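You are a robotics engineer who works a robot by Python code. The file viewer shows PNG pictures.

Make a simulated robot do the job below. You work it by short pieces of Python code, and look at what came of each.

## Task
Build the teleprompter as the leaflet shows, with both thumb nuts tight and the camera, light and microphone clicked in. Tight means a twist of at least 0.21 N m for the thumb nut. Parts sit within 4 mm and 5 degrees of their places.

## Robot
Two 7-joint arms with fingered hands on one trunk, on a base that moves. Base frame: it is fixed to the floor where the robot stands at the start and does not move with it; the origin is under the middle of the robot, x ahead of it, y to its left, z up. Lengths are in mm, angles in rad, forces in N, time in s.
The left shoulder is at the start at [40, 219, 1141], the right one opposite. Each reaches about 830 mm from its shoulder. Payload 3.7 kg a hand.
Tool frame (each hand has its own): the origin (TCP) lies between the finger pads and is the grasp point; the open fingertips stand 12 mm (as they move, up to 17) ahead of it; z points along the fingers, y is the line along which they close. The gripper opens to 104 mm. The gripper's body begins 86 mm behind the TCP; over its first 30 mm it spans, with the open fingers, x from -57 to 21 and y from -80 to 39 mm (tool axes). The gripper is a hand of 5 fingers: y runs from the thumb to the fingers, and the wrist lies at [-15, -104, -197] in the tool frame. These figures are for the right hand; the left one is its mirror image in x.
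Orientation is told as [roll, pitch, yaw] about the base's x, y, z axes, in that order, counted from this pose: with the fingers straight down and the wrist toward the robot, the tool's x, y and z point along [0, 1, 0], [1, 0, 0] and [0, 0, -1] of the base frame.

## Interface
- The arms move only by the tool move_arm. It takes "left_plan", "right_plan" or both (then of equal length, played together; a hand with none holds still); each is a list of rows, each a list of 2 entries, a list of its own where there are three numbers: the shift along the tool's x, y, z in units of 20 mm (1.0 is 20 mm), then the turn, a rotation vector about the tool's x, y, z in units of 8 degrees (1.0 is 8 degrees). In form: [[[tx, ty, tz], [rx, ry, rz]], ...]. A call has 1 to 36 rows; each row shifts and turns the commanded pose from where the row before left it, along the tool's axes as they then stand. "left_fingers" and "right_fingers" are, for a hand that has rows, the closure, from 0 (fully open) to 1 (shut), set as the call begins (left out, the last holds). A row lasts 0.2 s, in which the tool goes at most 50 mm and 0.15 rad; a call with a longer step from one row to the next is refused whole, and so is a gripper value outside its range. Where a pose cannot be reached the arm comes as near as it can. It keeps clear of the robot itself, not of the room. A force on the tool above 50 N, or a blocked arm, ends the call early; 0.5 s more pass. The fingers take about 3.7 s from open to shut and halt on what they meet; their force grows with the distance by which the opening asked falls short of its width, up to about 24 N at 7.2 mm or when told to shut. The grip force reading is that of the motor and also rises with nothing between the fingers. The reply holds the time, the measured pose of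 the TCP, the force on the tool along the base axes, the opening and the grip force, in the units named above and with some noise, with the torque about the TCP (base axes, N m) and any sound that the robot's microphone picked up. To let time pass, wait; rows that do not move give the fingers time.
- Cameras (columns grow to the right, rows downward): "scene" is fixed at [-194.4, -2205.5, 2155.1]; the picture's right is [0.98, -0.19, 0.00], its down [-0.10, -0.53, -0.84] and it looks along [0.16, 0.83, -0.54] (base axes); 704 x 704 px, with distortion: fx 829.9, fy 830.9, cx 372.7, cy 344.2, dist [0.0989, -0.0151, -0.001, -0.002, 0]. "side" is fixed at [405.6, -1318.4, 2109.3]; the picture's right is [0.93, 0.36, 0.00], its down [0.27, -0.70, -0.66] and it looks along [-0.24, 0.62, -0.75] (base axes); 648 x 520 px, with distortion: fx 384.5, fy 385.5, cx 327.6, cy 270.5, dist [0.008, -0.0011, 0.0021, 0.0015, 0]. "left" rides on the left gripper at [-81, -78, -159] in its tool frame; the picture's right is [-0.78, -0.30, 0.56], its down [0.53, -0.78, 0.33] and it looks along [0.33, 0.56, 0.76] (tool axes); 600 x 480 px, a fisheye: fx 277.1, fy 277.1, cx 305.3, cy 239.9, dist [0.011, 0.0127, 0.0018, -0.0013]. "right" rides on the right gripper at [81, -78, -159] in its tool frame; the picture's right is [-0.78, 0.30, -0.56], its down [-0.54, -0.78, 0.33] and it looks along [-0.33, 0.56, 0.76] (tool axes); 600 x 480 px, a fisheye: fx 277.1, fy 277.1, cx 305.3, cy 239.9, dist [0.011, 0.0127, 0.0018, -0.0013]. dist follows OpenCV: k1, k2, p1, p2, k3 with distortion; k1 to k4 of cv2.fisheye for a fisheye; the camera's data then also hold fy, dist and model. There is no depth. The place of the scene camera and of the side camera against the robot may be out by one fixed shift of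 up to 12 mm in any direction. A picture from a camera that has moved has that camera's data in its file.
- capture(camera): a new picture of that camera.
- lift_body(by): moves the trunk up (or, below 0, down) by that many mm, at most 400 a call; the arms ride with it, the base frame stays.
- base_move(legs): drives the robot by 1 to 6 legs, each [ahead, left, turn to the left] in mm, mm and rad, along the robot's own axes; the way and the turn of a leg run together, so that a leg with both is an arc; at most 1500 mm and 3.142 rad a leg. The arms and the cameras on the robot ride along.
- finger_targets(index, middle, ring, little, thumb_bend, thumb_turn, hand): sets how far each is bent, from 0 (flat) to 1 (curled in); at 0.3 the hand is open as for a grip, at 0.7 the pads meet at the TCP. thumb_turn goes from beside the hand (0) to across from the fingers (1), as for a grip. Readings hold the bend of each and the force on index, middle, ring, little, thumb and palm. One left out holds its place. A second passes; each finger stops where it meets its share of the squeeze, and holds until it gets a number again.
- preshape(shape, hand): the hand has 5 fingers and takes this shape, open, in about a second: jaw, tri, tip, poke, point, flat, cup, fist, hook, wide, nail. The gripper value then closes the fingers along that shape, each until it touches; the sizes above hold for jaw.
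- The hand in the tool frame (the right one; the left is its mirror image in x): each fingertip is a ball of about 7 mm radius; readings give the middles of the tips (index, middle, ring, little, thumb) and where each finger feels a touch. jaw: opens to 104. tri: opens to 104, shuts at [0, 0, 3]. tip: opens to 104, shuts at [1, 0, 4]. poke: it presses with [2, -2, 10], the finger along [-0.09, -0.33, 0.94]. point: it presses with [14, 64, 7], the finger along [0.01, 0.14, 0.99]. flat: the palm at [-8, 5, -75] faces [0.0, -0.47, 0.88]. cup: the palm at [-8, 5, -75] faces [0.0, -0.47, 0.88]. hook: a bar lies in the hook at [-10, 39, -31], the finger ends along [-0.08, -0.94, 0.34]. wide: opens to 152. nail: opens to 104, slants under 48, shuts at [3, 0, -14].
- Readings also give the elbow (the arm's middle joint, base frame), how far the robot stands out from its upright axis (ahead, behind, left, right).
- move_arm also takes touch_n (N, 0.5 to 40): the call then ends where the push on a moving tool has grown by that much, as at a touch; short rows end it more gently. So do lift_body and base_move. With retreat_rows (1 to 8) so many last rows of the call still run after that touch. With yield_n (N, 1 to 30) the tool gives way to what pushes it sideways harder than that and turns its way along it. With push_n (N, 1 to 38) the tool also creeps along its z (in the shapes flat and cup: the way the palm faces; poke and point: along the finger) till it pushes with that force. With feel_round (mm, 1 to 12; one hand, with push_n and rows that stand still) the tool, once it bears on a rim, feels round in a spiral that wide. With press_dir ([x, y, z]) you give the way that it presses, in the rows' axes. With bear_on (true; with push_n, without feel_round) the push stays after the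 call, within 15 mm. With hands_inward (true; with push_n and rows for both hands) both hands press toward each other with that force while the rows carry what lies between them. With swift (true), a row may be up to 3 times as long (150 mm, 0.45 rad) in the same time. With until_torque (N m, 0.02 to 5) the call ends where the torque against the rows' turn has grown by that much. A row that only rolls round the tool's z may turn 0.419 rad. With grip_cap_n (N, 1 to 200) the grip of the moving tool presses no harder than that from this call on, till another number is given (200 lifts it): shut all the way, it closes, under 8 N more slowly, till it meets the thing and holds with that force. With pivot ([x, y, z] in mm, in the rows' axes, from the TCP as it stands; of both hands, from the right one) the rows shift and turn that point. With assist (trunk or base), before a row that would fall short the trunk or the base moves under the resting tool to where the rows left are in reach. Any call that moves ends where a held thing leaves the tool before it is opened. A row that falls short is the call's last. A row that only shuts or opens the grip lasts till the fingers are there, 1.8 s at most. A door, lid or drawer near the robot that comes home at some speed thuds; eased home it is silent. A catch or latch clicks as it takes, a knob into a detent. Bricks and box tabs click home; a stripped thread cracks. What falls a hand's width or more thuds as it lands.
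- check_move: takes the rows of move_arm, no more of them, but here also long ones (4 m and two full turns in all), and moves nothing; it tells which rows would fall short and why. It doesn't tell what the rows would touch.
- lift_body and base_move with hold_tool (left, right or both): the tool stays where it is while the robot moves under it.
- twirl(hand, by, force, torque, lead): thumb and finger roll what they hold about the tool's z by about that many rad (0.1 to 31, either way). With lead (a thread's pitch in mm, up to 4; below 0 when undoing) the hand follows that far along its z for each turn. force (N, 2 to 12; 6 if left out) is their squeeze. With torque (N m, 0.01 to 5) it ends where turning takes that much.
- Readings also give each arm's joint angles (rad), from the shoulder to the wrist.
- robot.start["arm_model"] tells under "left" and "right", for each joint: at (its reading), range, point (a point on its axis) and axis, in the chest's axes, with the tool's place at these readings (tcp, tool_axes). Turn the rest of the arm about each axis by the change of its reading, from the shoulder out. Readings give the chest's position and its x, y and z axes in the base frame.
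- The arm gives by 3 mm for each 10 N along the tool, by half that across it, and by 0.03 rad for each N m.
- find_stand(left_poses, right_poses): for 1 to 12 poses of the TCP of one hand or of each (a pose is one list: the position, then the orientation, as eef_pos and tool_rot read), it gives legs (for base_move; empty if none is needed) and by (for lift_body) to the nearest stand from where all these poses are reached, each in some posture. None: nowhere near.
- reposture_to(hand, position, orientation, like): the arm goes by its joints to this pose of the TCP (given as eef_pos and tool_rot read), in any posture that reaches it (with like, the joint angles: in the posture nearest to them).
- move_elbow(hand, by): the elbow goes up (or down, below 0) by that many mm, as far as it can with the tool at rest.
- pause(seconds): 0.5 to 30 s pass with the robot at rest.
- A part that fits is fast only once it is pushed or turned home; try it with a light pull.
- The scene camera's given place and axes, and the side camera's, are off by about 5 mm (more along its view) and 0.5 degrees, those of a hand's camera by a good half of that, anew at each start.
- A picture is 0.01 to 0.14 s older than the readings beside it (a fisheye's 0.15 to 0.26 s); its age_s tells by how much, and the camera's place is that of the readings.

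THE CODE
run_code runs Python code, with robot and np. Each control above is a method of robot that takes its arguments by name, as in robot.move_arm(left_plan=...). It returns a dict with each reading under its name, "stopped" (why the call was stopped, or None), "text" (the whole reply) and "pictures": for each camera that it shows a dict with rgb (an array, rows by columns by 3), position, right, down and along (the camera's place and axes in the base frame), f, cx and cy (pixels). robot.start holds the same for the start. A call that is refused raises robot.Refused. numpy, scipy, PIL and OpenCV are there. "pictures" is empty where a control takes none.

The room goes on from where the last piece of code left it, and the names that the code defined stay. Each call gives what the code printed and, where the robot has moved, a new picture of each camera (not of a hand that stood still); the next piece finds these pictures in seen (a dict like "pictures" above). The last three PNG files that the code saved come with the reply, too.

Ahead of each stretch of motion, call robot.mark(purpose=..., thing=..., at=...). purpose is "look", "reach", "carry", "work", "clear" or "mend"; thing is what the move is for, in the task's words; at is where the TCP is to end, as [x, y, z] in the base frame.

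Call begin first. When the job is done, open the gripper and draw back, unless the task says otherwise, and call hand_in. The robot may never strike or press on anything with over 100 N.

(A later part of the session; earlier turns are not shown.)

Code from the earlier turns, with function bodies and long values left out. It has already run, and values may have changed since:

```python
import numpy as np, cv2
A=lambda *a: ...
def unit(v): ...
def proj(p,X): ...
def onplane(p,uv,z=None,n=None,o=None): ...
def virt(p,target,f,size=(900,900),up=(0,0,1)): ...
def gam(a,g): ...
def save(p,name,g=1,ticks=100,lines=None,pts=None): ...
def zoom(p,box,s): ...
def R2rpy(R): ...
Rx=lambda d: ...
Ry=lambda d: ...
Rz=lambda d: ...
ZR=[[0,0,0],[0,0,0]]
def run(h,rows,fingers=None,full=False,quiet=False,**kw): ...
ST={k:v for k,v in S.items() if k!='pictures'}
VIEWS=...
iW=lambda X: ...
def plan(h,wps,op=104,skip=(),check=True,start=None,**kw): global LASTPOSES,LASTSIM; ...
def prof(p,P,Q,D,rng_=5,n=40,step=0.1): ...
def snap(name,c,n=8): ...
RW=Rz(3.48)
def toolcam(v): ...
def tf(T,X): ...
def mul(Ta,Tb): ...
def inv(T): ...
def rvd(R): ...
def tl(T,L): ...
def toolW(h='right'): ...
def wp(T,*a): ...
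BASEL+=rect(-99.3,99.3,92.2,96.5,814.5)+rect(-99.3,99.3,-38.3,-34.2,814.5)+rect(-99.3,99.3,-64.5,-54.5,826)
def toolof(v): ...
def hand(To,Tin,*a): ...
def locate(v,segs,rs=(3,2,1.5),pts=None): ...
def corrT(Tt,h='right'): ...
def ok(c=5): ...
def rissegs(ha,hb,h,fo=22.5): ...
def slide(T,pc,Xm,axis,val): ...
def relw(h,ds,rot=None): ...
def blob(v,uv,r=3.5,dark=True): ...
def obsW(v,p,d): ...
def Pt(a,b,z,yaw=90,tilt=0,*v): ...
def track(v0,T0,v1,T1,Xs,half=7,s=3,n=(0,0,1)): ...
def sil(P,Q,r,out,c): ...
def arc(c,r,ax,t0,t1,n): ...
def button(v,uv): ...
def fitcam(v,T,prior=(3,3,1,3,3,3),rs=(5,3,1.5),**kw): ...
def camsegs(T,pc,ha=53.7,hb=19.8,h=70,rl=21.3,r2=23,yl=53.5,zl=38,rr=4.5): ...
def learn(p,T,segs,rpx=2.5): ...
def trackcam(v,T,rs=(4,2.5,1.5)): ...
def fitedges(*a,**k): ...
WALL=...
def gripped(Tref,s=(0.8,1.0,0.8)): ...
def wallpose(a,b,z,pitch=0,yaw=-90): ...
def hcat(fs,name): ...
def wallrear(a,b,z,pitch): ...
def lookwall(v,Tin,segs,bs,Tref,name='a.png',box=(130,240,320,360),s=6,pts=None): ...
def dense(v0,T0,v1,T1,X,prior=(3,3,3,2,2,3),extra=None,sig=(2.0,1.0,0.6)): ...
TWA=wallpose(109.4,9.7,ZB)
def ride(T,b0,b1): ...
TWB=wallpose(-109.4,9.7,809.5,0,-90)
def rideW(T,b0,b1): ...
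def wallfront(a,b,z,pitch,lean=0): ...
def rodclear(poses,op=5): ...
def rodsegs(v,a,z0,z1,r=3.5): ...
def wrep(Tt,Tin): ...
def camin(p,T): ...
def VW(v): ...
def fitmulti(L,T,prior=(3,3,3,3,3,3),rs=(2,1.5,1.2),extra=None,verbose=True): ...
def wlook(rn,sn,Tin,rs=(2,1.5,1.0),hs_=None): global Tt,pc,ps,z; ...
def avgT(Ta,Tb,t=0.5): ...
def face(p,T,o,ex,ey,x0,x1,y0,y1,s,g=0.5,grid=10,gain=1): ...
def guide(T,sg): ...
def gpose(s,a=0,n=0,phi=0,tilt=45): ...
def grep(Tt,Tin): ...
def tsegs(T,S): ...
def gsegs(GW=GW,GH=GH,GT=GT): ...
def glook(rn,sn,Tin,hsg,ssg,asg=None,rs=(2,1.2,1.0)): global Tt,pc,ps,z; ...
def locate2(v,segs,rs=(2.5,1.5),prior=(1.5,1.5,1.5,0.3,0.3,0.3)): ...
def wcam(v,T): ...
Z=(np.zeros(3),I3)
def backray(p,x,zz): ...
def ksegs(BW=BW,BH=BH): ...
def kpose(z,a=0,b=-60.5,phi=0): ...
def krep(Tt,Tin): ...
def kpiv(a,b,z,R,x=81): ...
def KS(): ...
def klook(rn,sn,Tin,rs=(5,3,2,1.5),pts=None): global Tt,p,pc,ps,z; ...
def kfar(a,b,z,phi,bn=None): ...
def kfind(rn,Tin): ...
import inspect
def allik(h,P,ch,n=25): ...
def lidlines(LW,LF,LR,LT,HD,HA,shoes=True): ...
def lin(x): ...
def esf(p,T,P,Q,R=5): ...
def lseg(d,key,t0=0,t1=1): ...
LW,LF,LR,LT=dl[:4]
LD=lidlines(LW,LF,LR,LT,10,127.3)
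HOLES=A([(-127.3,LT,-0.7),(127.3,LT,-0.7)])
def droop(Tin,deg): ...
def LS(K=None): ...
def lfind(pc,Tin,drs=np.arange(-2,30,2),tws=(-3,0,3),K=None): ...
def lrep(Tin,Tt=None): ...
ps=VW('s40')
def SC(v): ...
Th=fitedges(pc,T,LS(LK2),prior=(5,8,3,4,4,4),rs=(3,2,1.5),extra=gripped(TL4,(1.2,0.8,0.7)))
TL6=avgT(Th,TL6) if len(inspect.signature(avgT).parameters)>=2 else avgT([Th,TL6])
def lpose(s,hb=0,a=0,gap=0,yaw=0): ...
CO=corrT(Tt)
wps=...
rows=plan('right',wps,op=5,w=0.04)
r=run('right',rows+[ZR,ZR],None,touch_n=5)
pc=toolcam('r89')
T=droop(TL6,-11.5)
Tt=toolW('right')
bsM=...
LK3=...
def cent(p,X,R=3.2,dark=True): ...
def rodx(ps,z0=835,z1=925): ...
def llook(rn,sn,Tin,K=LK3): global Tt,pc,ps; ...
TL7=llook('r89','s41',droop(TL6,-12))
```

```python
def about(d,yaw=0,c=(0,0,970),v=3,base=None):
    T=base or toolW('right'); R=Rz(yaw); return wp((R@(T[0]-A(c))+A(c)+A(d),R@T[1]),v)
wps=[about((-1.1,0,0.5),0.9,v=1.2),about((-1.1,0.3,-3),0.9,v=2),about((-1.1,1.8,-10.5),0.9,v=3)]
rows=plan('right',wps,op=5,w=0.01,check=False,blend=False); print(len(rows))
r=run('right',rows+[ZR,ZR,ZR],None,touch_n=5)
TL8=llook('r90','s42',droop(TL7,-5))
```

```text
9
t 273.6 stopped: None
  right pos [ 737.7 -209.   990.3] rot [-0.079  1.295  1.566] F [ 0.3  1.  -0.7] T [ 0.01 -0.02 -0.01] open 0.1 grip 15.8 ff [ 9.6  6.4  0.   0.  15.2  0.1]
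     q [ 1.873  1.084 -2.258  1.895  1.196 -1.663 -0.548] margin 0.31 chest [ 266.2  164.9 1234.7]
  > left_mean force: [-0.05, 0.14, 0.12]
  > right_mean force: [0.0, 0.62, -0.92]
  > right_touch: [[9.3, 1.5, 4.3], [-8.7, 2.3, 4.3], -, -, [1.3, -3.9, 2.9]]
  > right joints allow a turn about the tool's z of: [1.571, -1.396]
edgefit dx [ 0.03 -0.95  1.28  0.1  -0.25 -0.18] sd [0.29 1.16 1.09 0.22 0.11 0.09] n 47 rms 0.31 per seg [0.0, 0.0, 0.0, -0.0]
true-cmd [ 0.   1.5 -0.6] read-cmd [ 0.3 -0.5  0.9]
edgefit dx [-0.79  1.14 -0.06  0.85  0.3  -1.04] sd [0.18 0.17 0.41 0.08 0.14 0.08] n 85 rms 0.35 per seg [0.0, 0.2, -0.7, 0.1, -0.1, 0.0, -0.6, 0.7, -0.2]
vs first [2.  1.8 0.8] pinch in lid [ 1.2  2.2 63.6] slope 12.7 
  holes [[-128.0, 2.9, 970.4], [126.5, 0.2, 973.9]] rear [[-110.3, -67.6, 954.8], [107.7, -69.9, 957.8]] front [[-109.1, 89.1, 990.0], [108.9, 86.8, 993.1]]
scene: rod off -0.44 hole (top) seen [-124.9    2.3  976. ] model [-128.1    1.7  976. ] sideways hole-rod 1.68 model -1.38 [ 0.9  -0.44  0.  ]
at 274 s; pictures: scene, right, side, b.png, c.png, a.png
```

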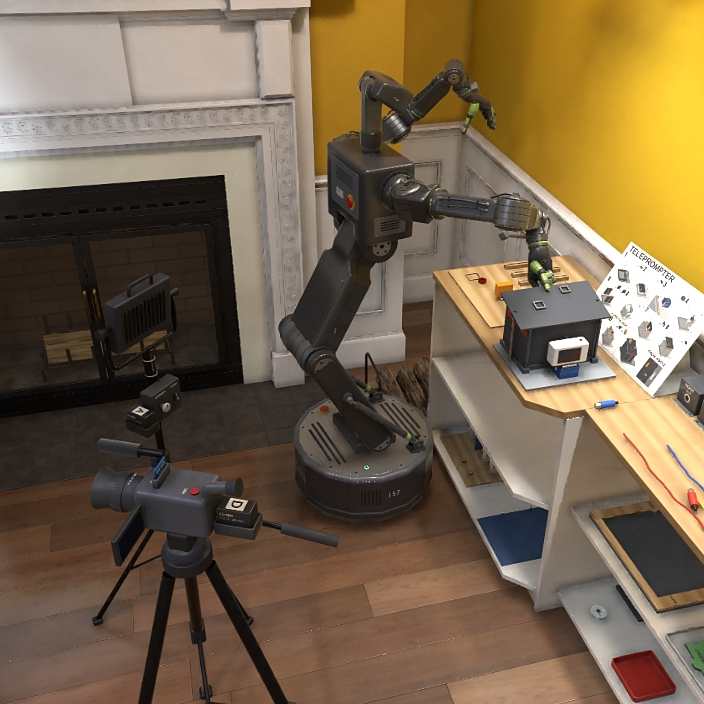

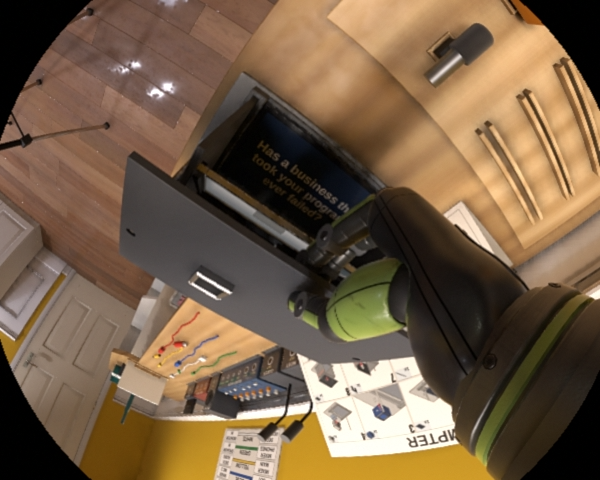

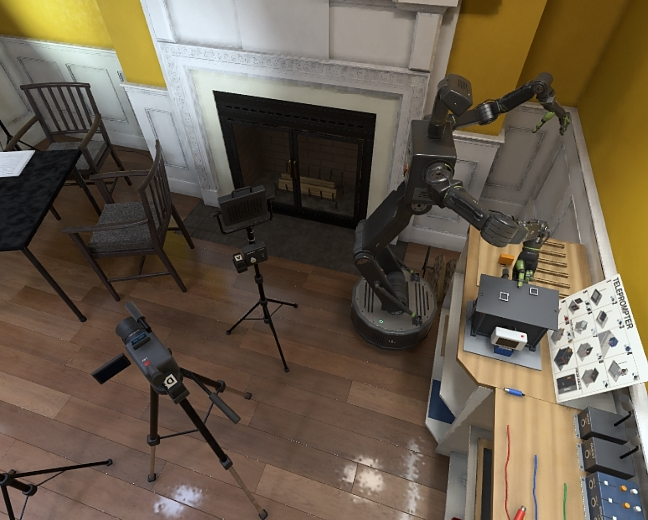

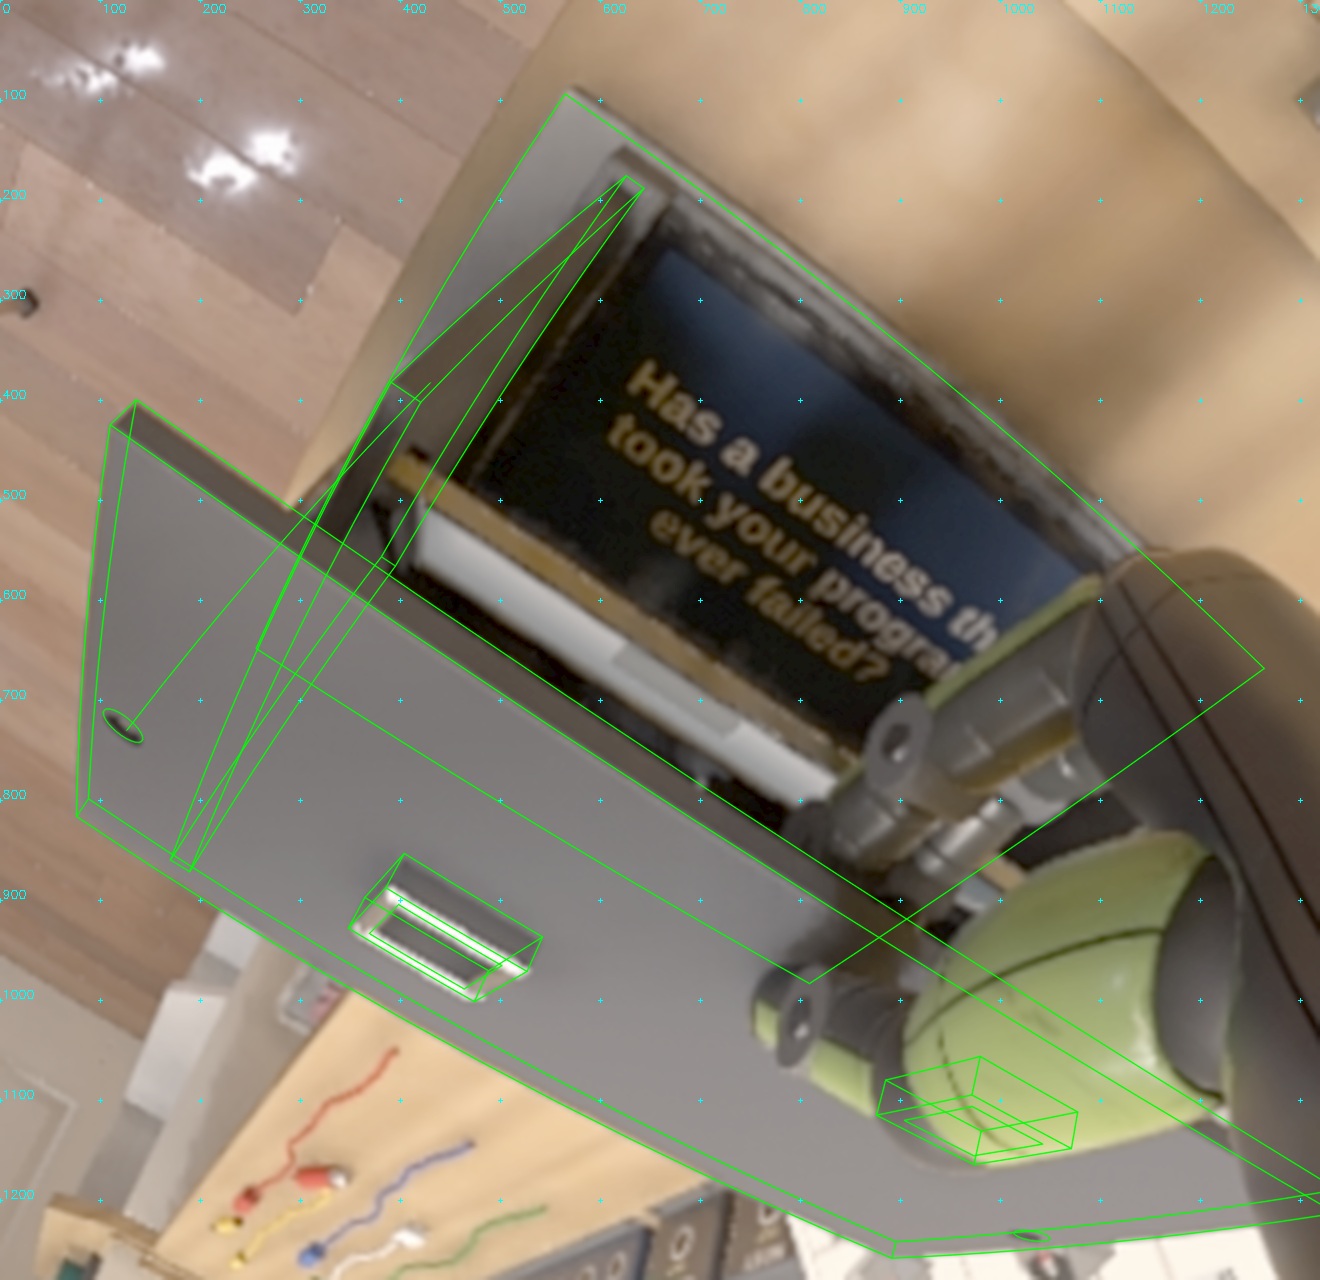

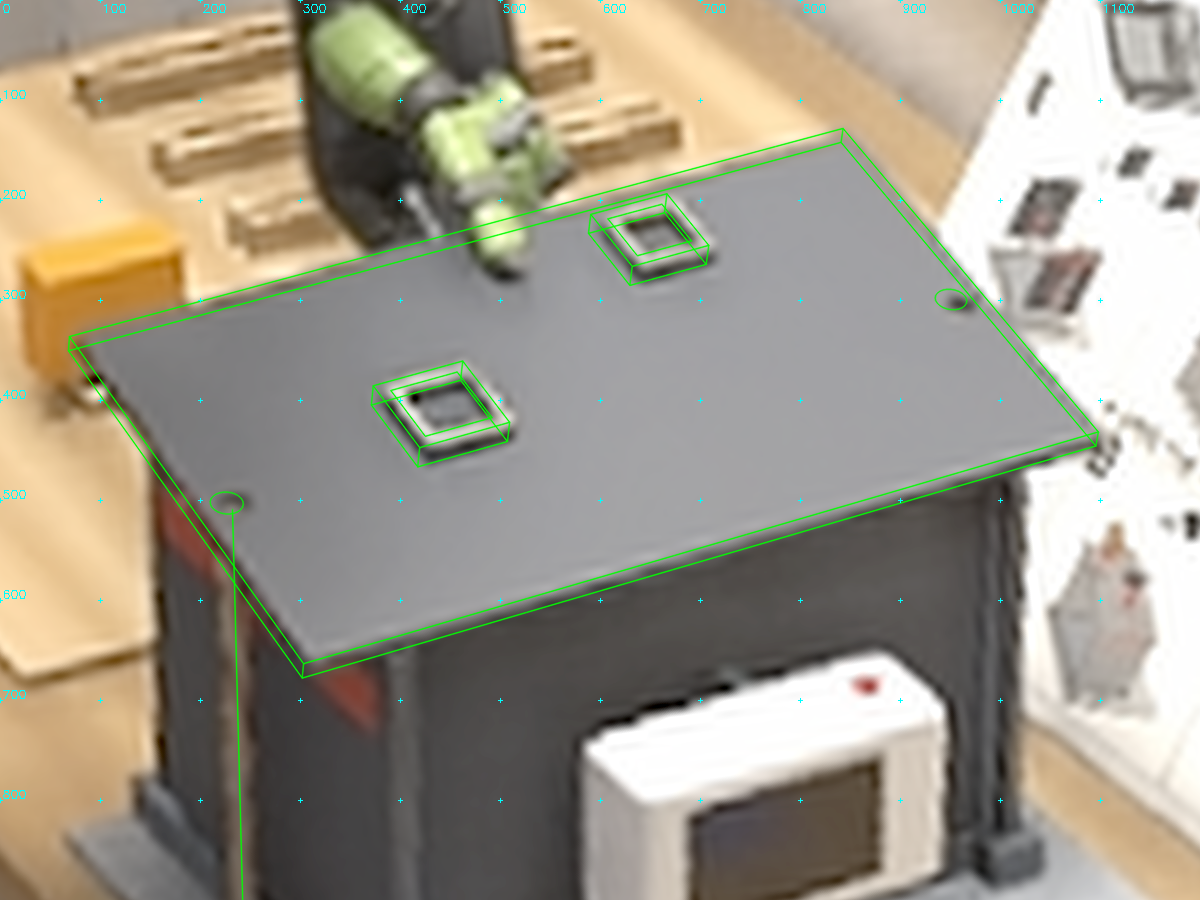

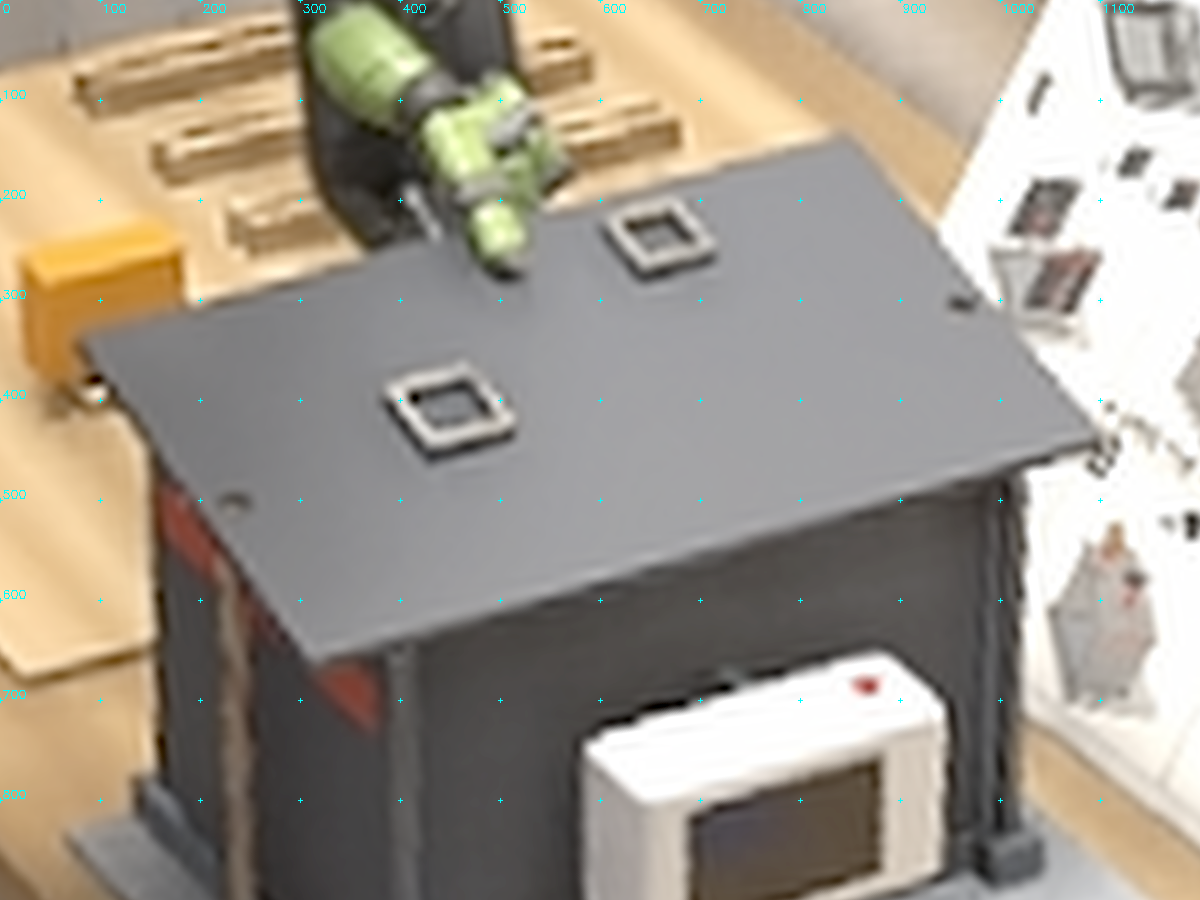

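```python
ims=[]
for c in (A(127.4,0,975),A(-127.4,0,975)):
    row=[]
    for v in ('s37','s39','s41','s42'):
        q=virt(VW(v),c,24000,(360,460)); im=gam(q['rgb'],0.8).copy(); cv2.line(im,(180,0),(180,460),(0,255,0),1); cv2.line(im,(0,230),(360,230),(0,255,0),1); row.append(im)
    ims.append(np.hstack(row))
save(np.vstack(ims),'a.png',ticks=0)
save(np.hstack([face(pc,TL8,(0,0,0),(1,0,0),(0,0,1),x0-18,x0+18,-18,18,16,g=0.9,grid=5,gain=2.2) for x0 in(-127,127)]),'b.png',ticks=0)
```

```text
at 274 s; pictures: a.png, b.png
```

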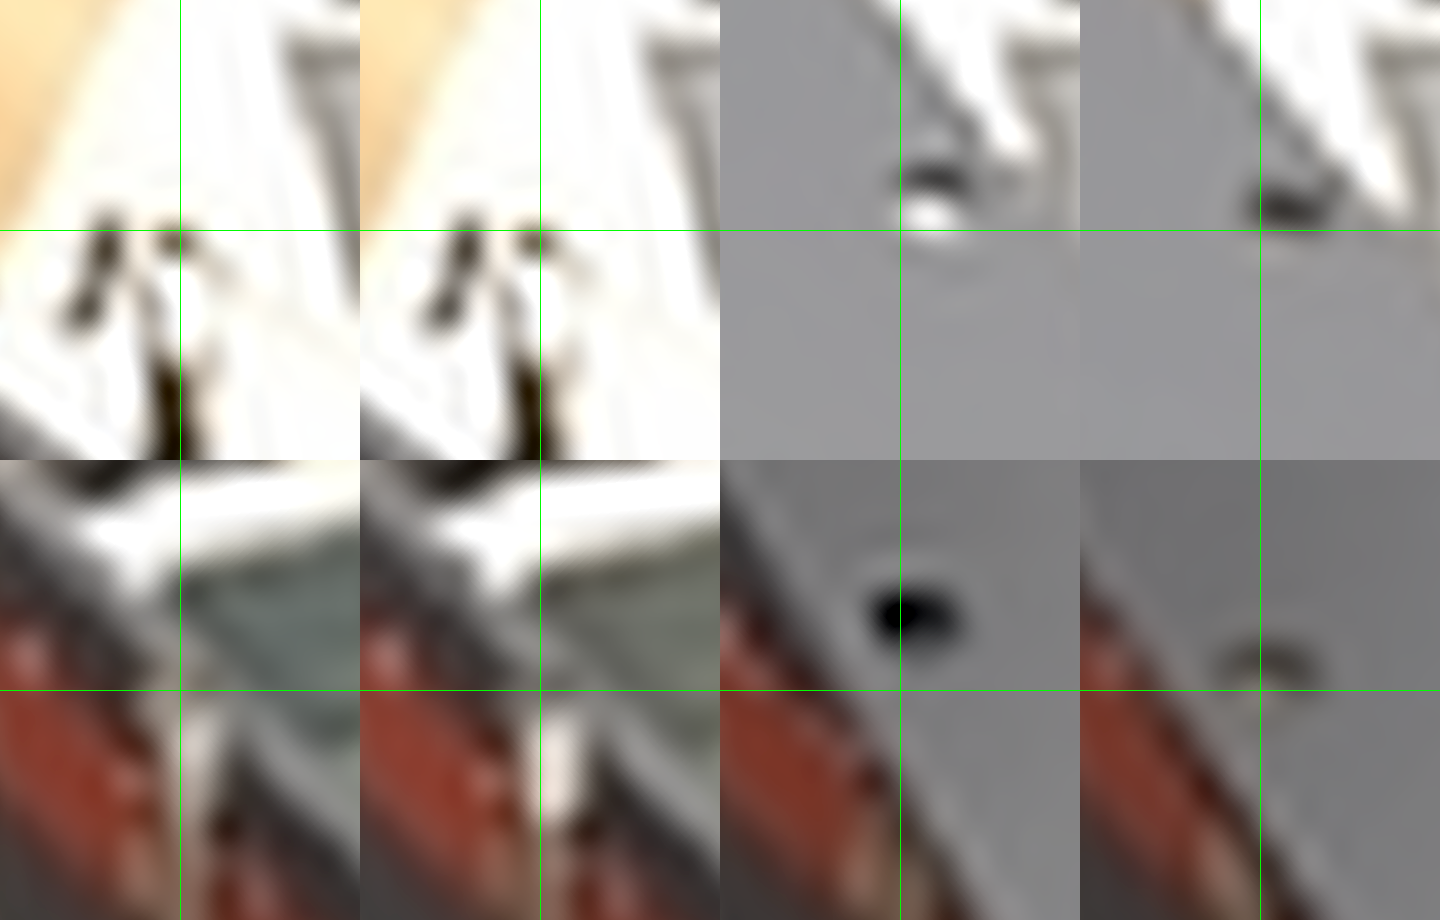

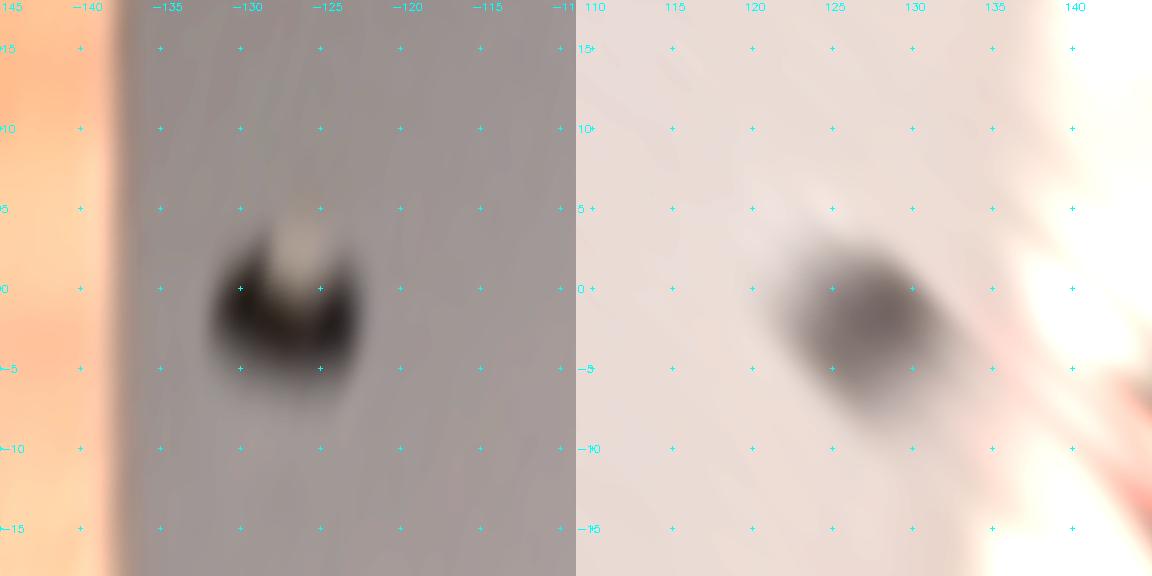

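```python
rows=plan('right',[about((-0.6,0,-0.5),0.85,c=(-127.4,0,970),v=0.7)],op=5,w=0.004,check=False,ease=False); print(len(rows))
r=run('right',rows+[ZR,ZR,ZR],None,touch_n=5)
TL9=llook('r91','s43',TL8)
def holeshow(vs):
    ims=[]
    for c in (A(127.4,0,975),A(-127.4,0,975)):
        row=[]
        for v in vs:
            q=virt(VW(v),c,24000,(360,360)); im=gam(q['rgb'],0.8).copy(); cv2.line(im,(180,0),(180,460),(0,255,0),1); cv2.line(im,(0,180),(360,180),(0,255,0),1); row.append(im)
        ims.append(np.hstack(row))
    return np.vstack(ims)
save(np.hstack([holeshow(('s39','s42','s43')),np.vstack([face(pc,TL9,(0,0,0),(1,0,0),(0,0,1),x0-18,x0+18,-18,18,10,g=0.9,grid=5,gain=1.8) for x0 in(127,-127)])]),'c.png',ticks=0)
```

```text
4
t 275.1 stopped: None
  right pos [ 737.5 -207.8  989.3] rot [-0.069  1.292  1.589] F [ 0.3 -0.9 -1.6] T [ 0.01 -0.02  0.01] open 0.1 grip 16.7 ff [ 9.8  6.2  0.   0.1 15.   0.1]
     q [ 1.873  1.087 -2.26   1.909  1.187 -1.662 -0.552] margin 0.31 chest [ 266.2  164.7 1234.7]
  > left_mean force: [-0.02, 0.01, -0.13]
  > right_mean force: [0.11, 0.47, -1.49]
  > right_touch: [[9.1, 1.9, 4.4], [-7.1, 1.9, 3.1], -, -, [1.1, -4.3, 2.4]]
  > right joints allow a turn about the tool's z of: [1.571, -1.396]
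edgefit dx [ 0.91 -0.48  0.55  0.09 -0.09 -0.1 ] sd [0.27 1.11 1.   0.21 0.11 0.09] n 45 rms 0.28 per seg [-0.0, 0.0, -0.0, -0.2]
true-cmd [ 0.9  0.7 -0.3] read-cmd [ 1.8 -0.9  0.3]
edgefit dx [-0.55 -0.74  0.17 -0.64  0.56 -0.38] sd [0.17 0.16 0.38 0.08 0.14 0.08] n 85 rms 0.32 per seg [0.0, 0.2, -0.7, 0.1, -0.0, 0.1, -0.6, 0.4, -0.0]
vs first [2.7 2.3 1.2] pinch in lid [ 1.1  2.2 63.4] slope 12.1 
  holes [[-128.2, 2.9, 970.6], [126.4, 1.9, 974.7]] rear [[-109.9, -67.7, 955.9], [108.1, -68.6, 959.4]] front [[-109.8, 89.3, 989.5], [108.1, 88.5, 993.0]]
scene: rod off -0.32 hole (top) seen [-127.     1.4  976.3] model [-128.3    1.6  976.3] sideways hole-rod 0.05 model -1.51 [ 0.9  -0.44  0.  ]
at 275 s; pictures: scene, side, b.png, a.png, c.png
```

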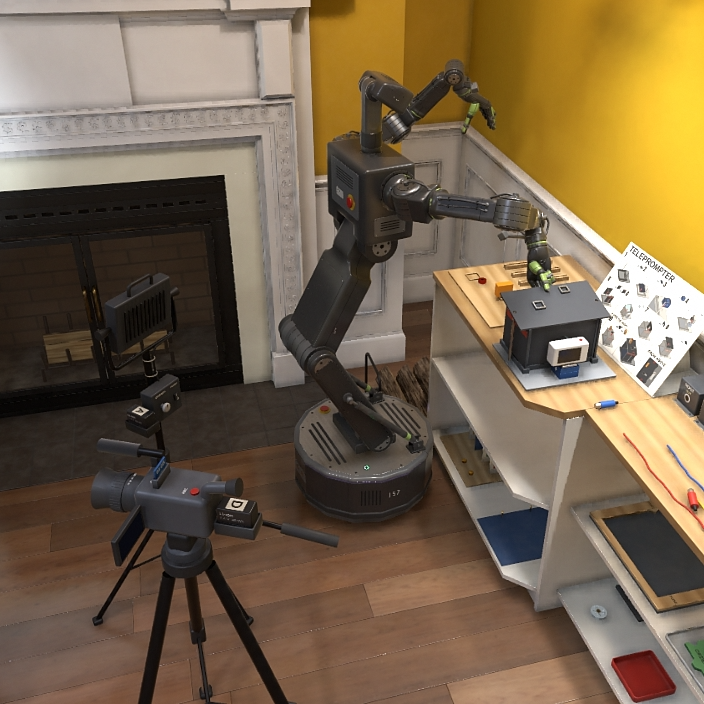

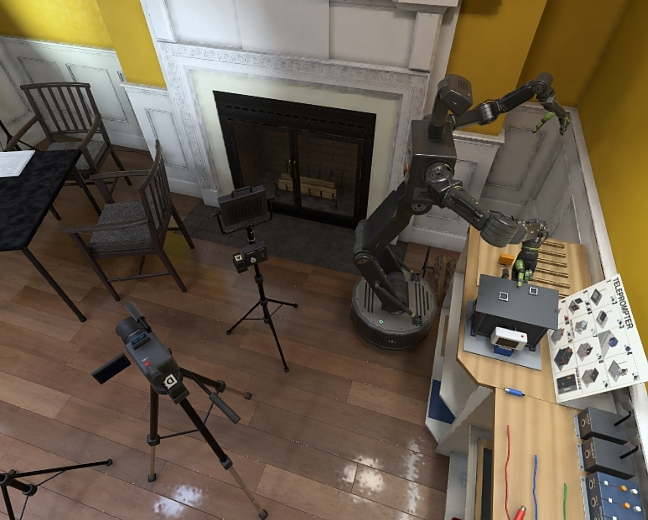

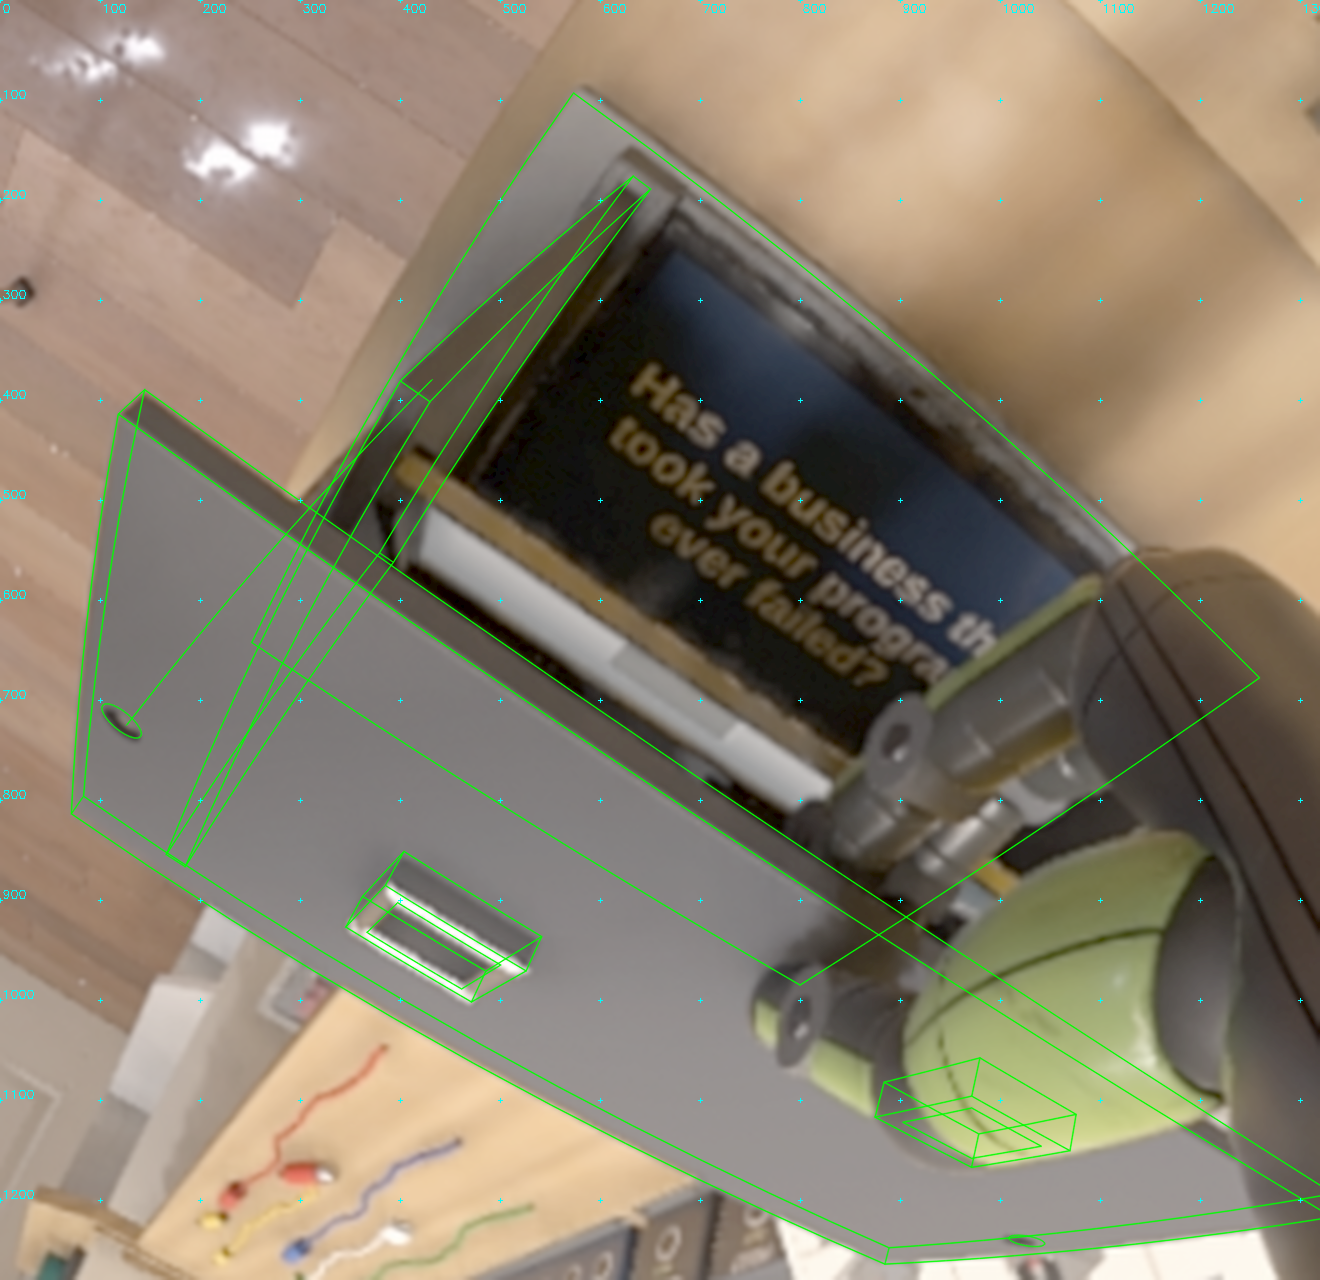

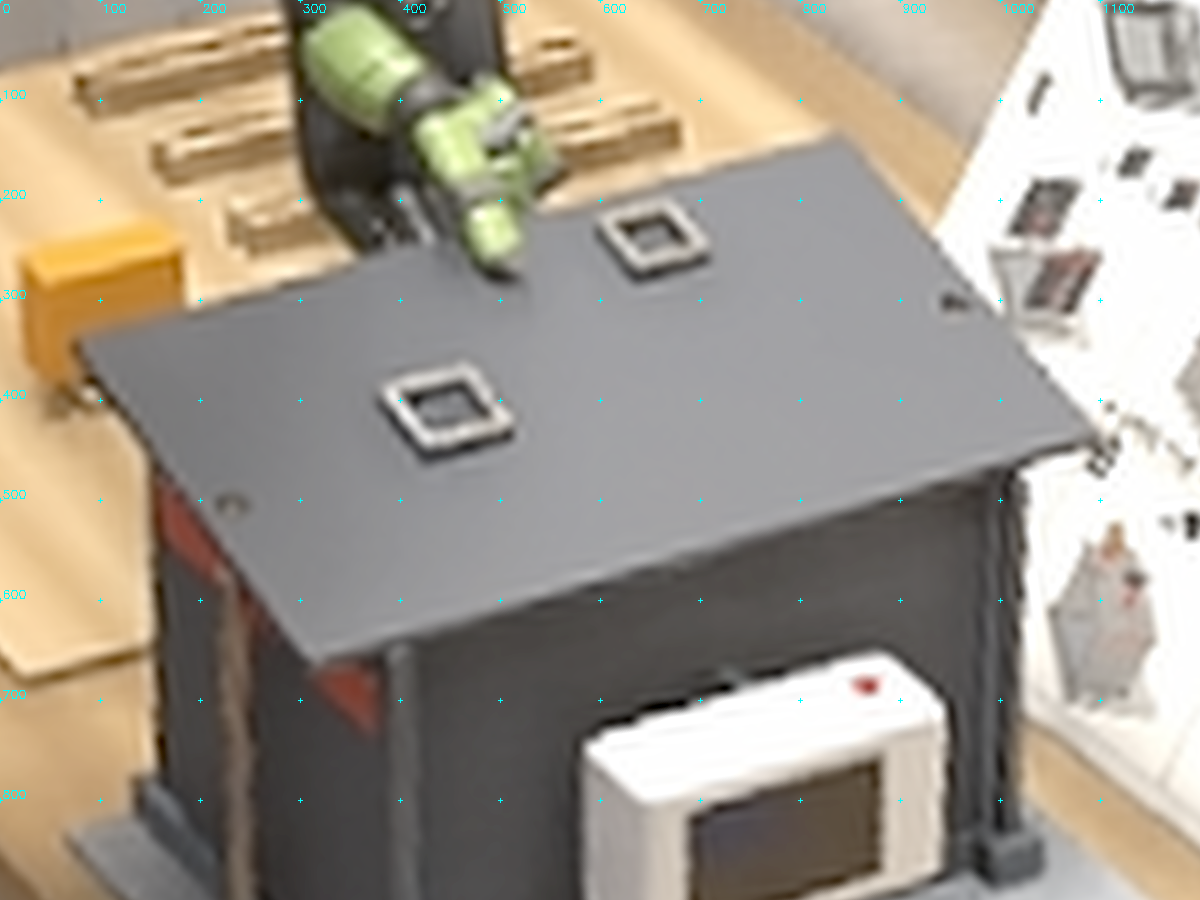

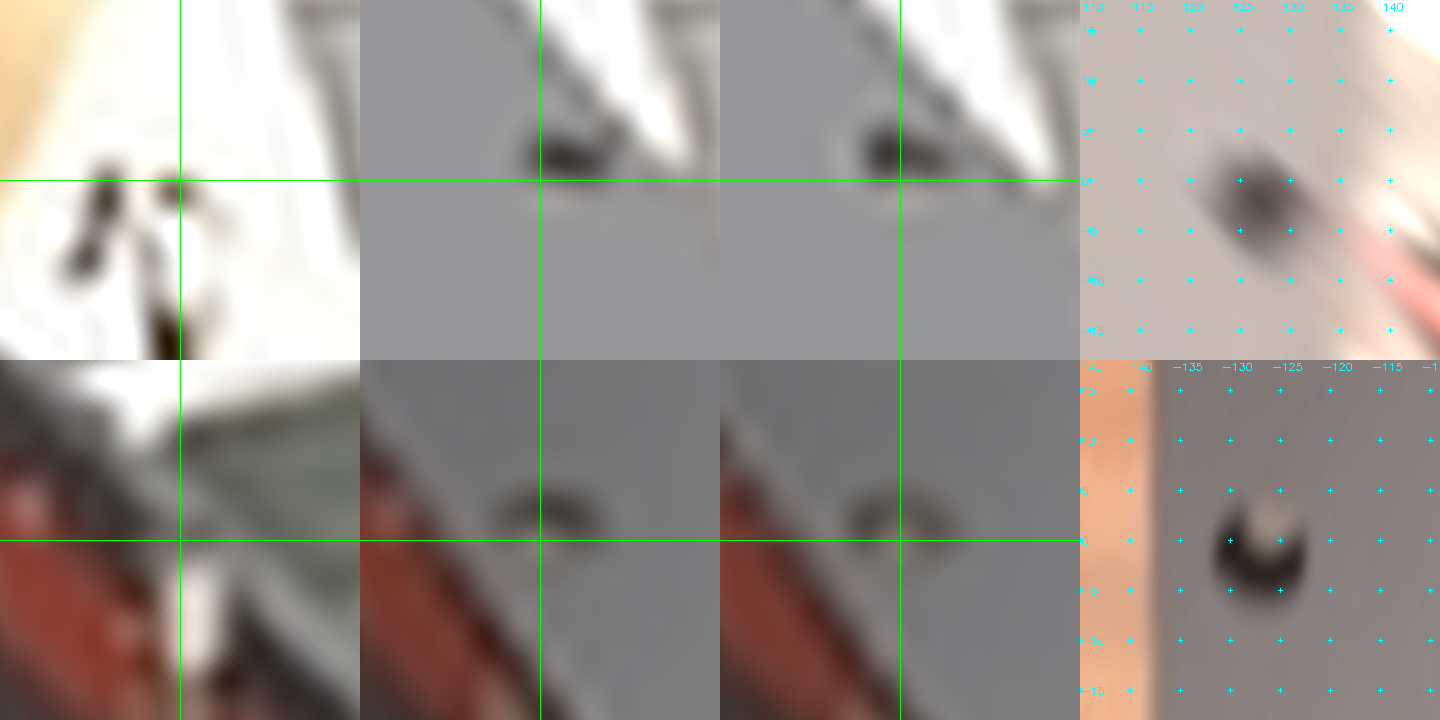

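```python
P=about((0,0.8,-6.5),0.2,c=(-127.4,0,970),v=1.6)
P=(P[0],RW@Ry(1.0)@RW.T@P[1],1.6)
rows=plan('right',[P],op=5,w=0.01,check=False,ease=False); print(len(rows))
r=run('right',rows+[ZR,ZR,ZR],None,touch_n=5)
TL10=llook('r92','s44',droop(TL9,-2.8))
save(np.hstack([holeshow(('s39','s43','s44')),np.vstack([face(pc,TL10,(0,0,0),(1,0,0),(0,0,1),x0-18,x0+18,-18,18,10,g=0.9,grid=5,gain=1.8) for x0 in(127,-127)])]),'c.png',ticks=0)
```

```text
5
t 276.9 stopped: None
  right pos [ 737.9 -206.4  982.9] rot [-0.045  1.291  1.617] F [ 3.7  1.5 -0.9] T [ 0.01 -0.02  0.  ] open 0.0 grip 15.7 ff [10.7  6.8  0.   0.1 16.6  0. ]
     q [ 1.857  1.08  -2.26   1.906  1.187 -1.651 -0.548] margin 0.31 chest [ 267.7  164.9 1235.9]
  > left_mean force: [-0.02, -0.1, -0.15]
  > right_mean force: [3.55, 0.99, -0.44]
  > right_touch: [[11.5, 2.6, 3.9], [-8.7, 1.9, 4.6], -, -, [1.4, -4.2, 2.7]]
  > right joints allow a turn about the tool's z of: [1.571, -1.396]
edgefit dx [ 0.95 -1.1   1.14  0.12 -0.09 -0.09] sd [0.27 1.17 1.09 0.22 0.11 0.09] n 46 rms 0.35 per seg [0.0, 0.0, -0.0, 0.1]
true-cmd [ 0.9  1.4 -0.7] read-cmd [ 2.2 -0.9  0.4]
edgefit dx [-0.32  0.4  -0.2   0.6  -0.35  0.46] sd [0.22 0.19 0.43 0.09 0.15 0.1 ] n 86 rms 0.34 per seg [-0.0, 0.2, -0.7, 0.1, 0.0, 0.0, -0.6, -1.3, 0.7]
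vs first [4.9 2.  0.7] pinch in lid [ 1.8  2.5 63.6] slope 10.0 
  holes [[-128.3, 2.6, 967.8], [126.3, 4.6, 968.8]] rear [[-109.4, -68.2, 955.3], [108.5, -66.6, 956.2]] front [[-110.7, 89.9, 983.3], [107.3, 91.6, 984.1]]
scene: rod off -0.32 hole (top) seen [-128.5    2.4  973.5] model [-128.3    1.6  973.5] sideways hole-rod -1.77 model -1.57 [ 0.9  -0.44  0.  ]
at 277 s; pictures: scene, right, side, b.png, a.png, c.png
```

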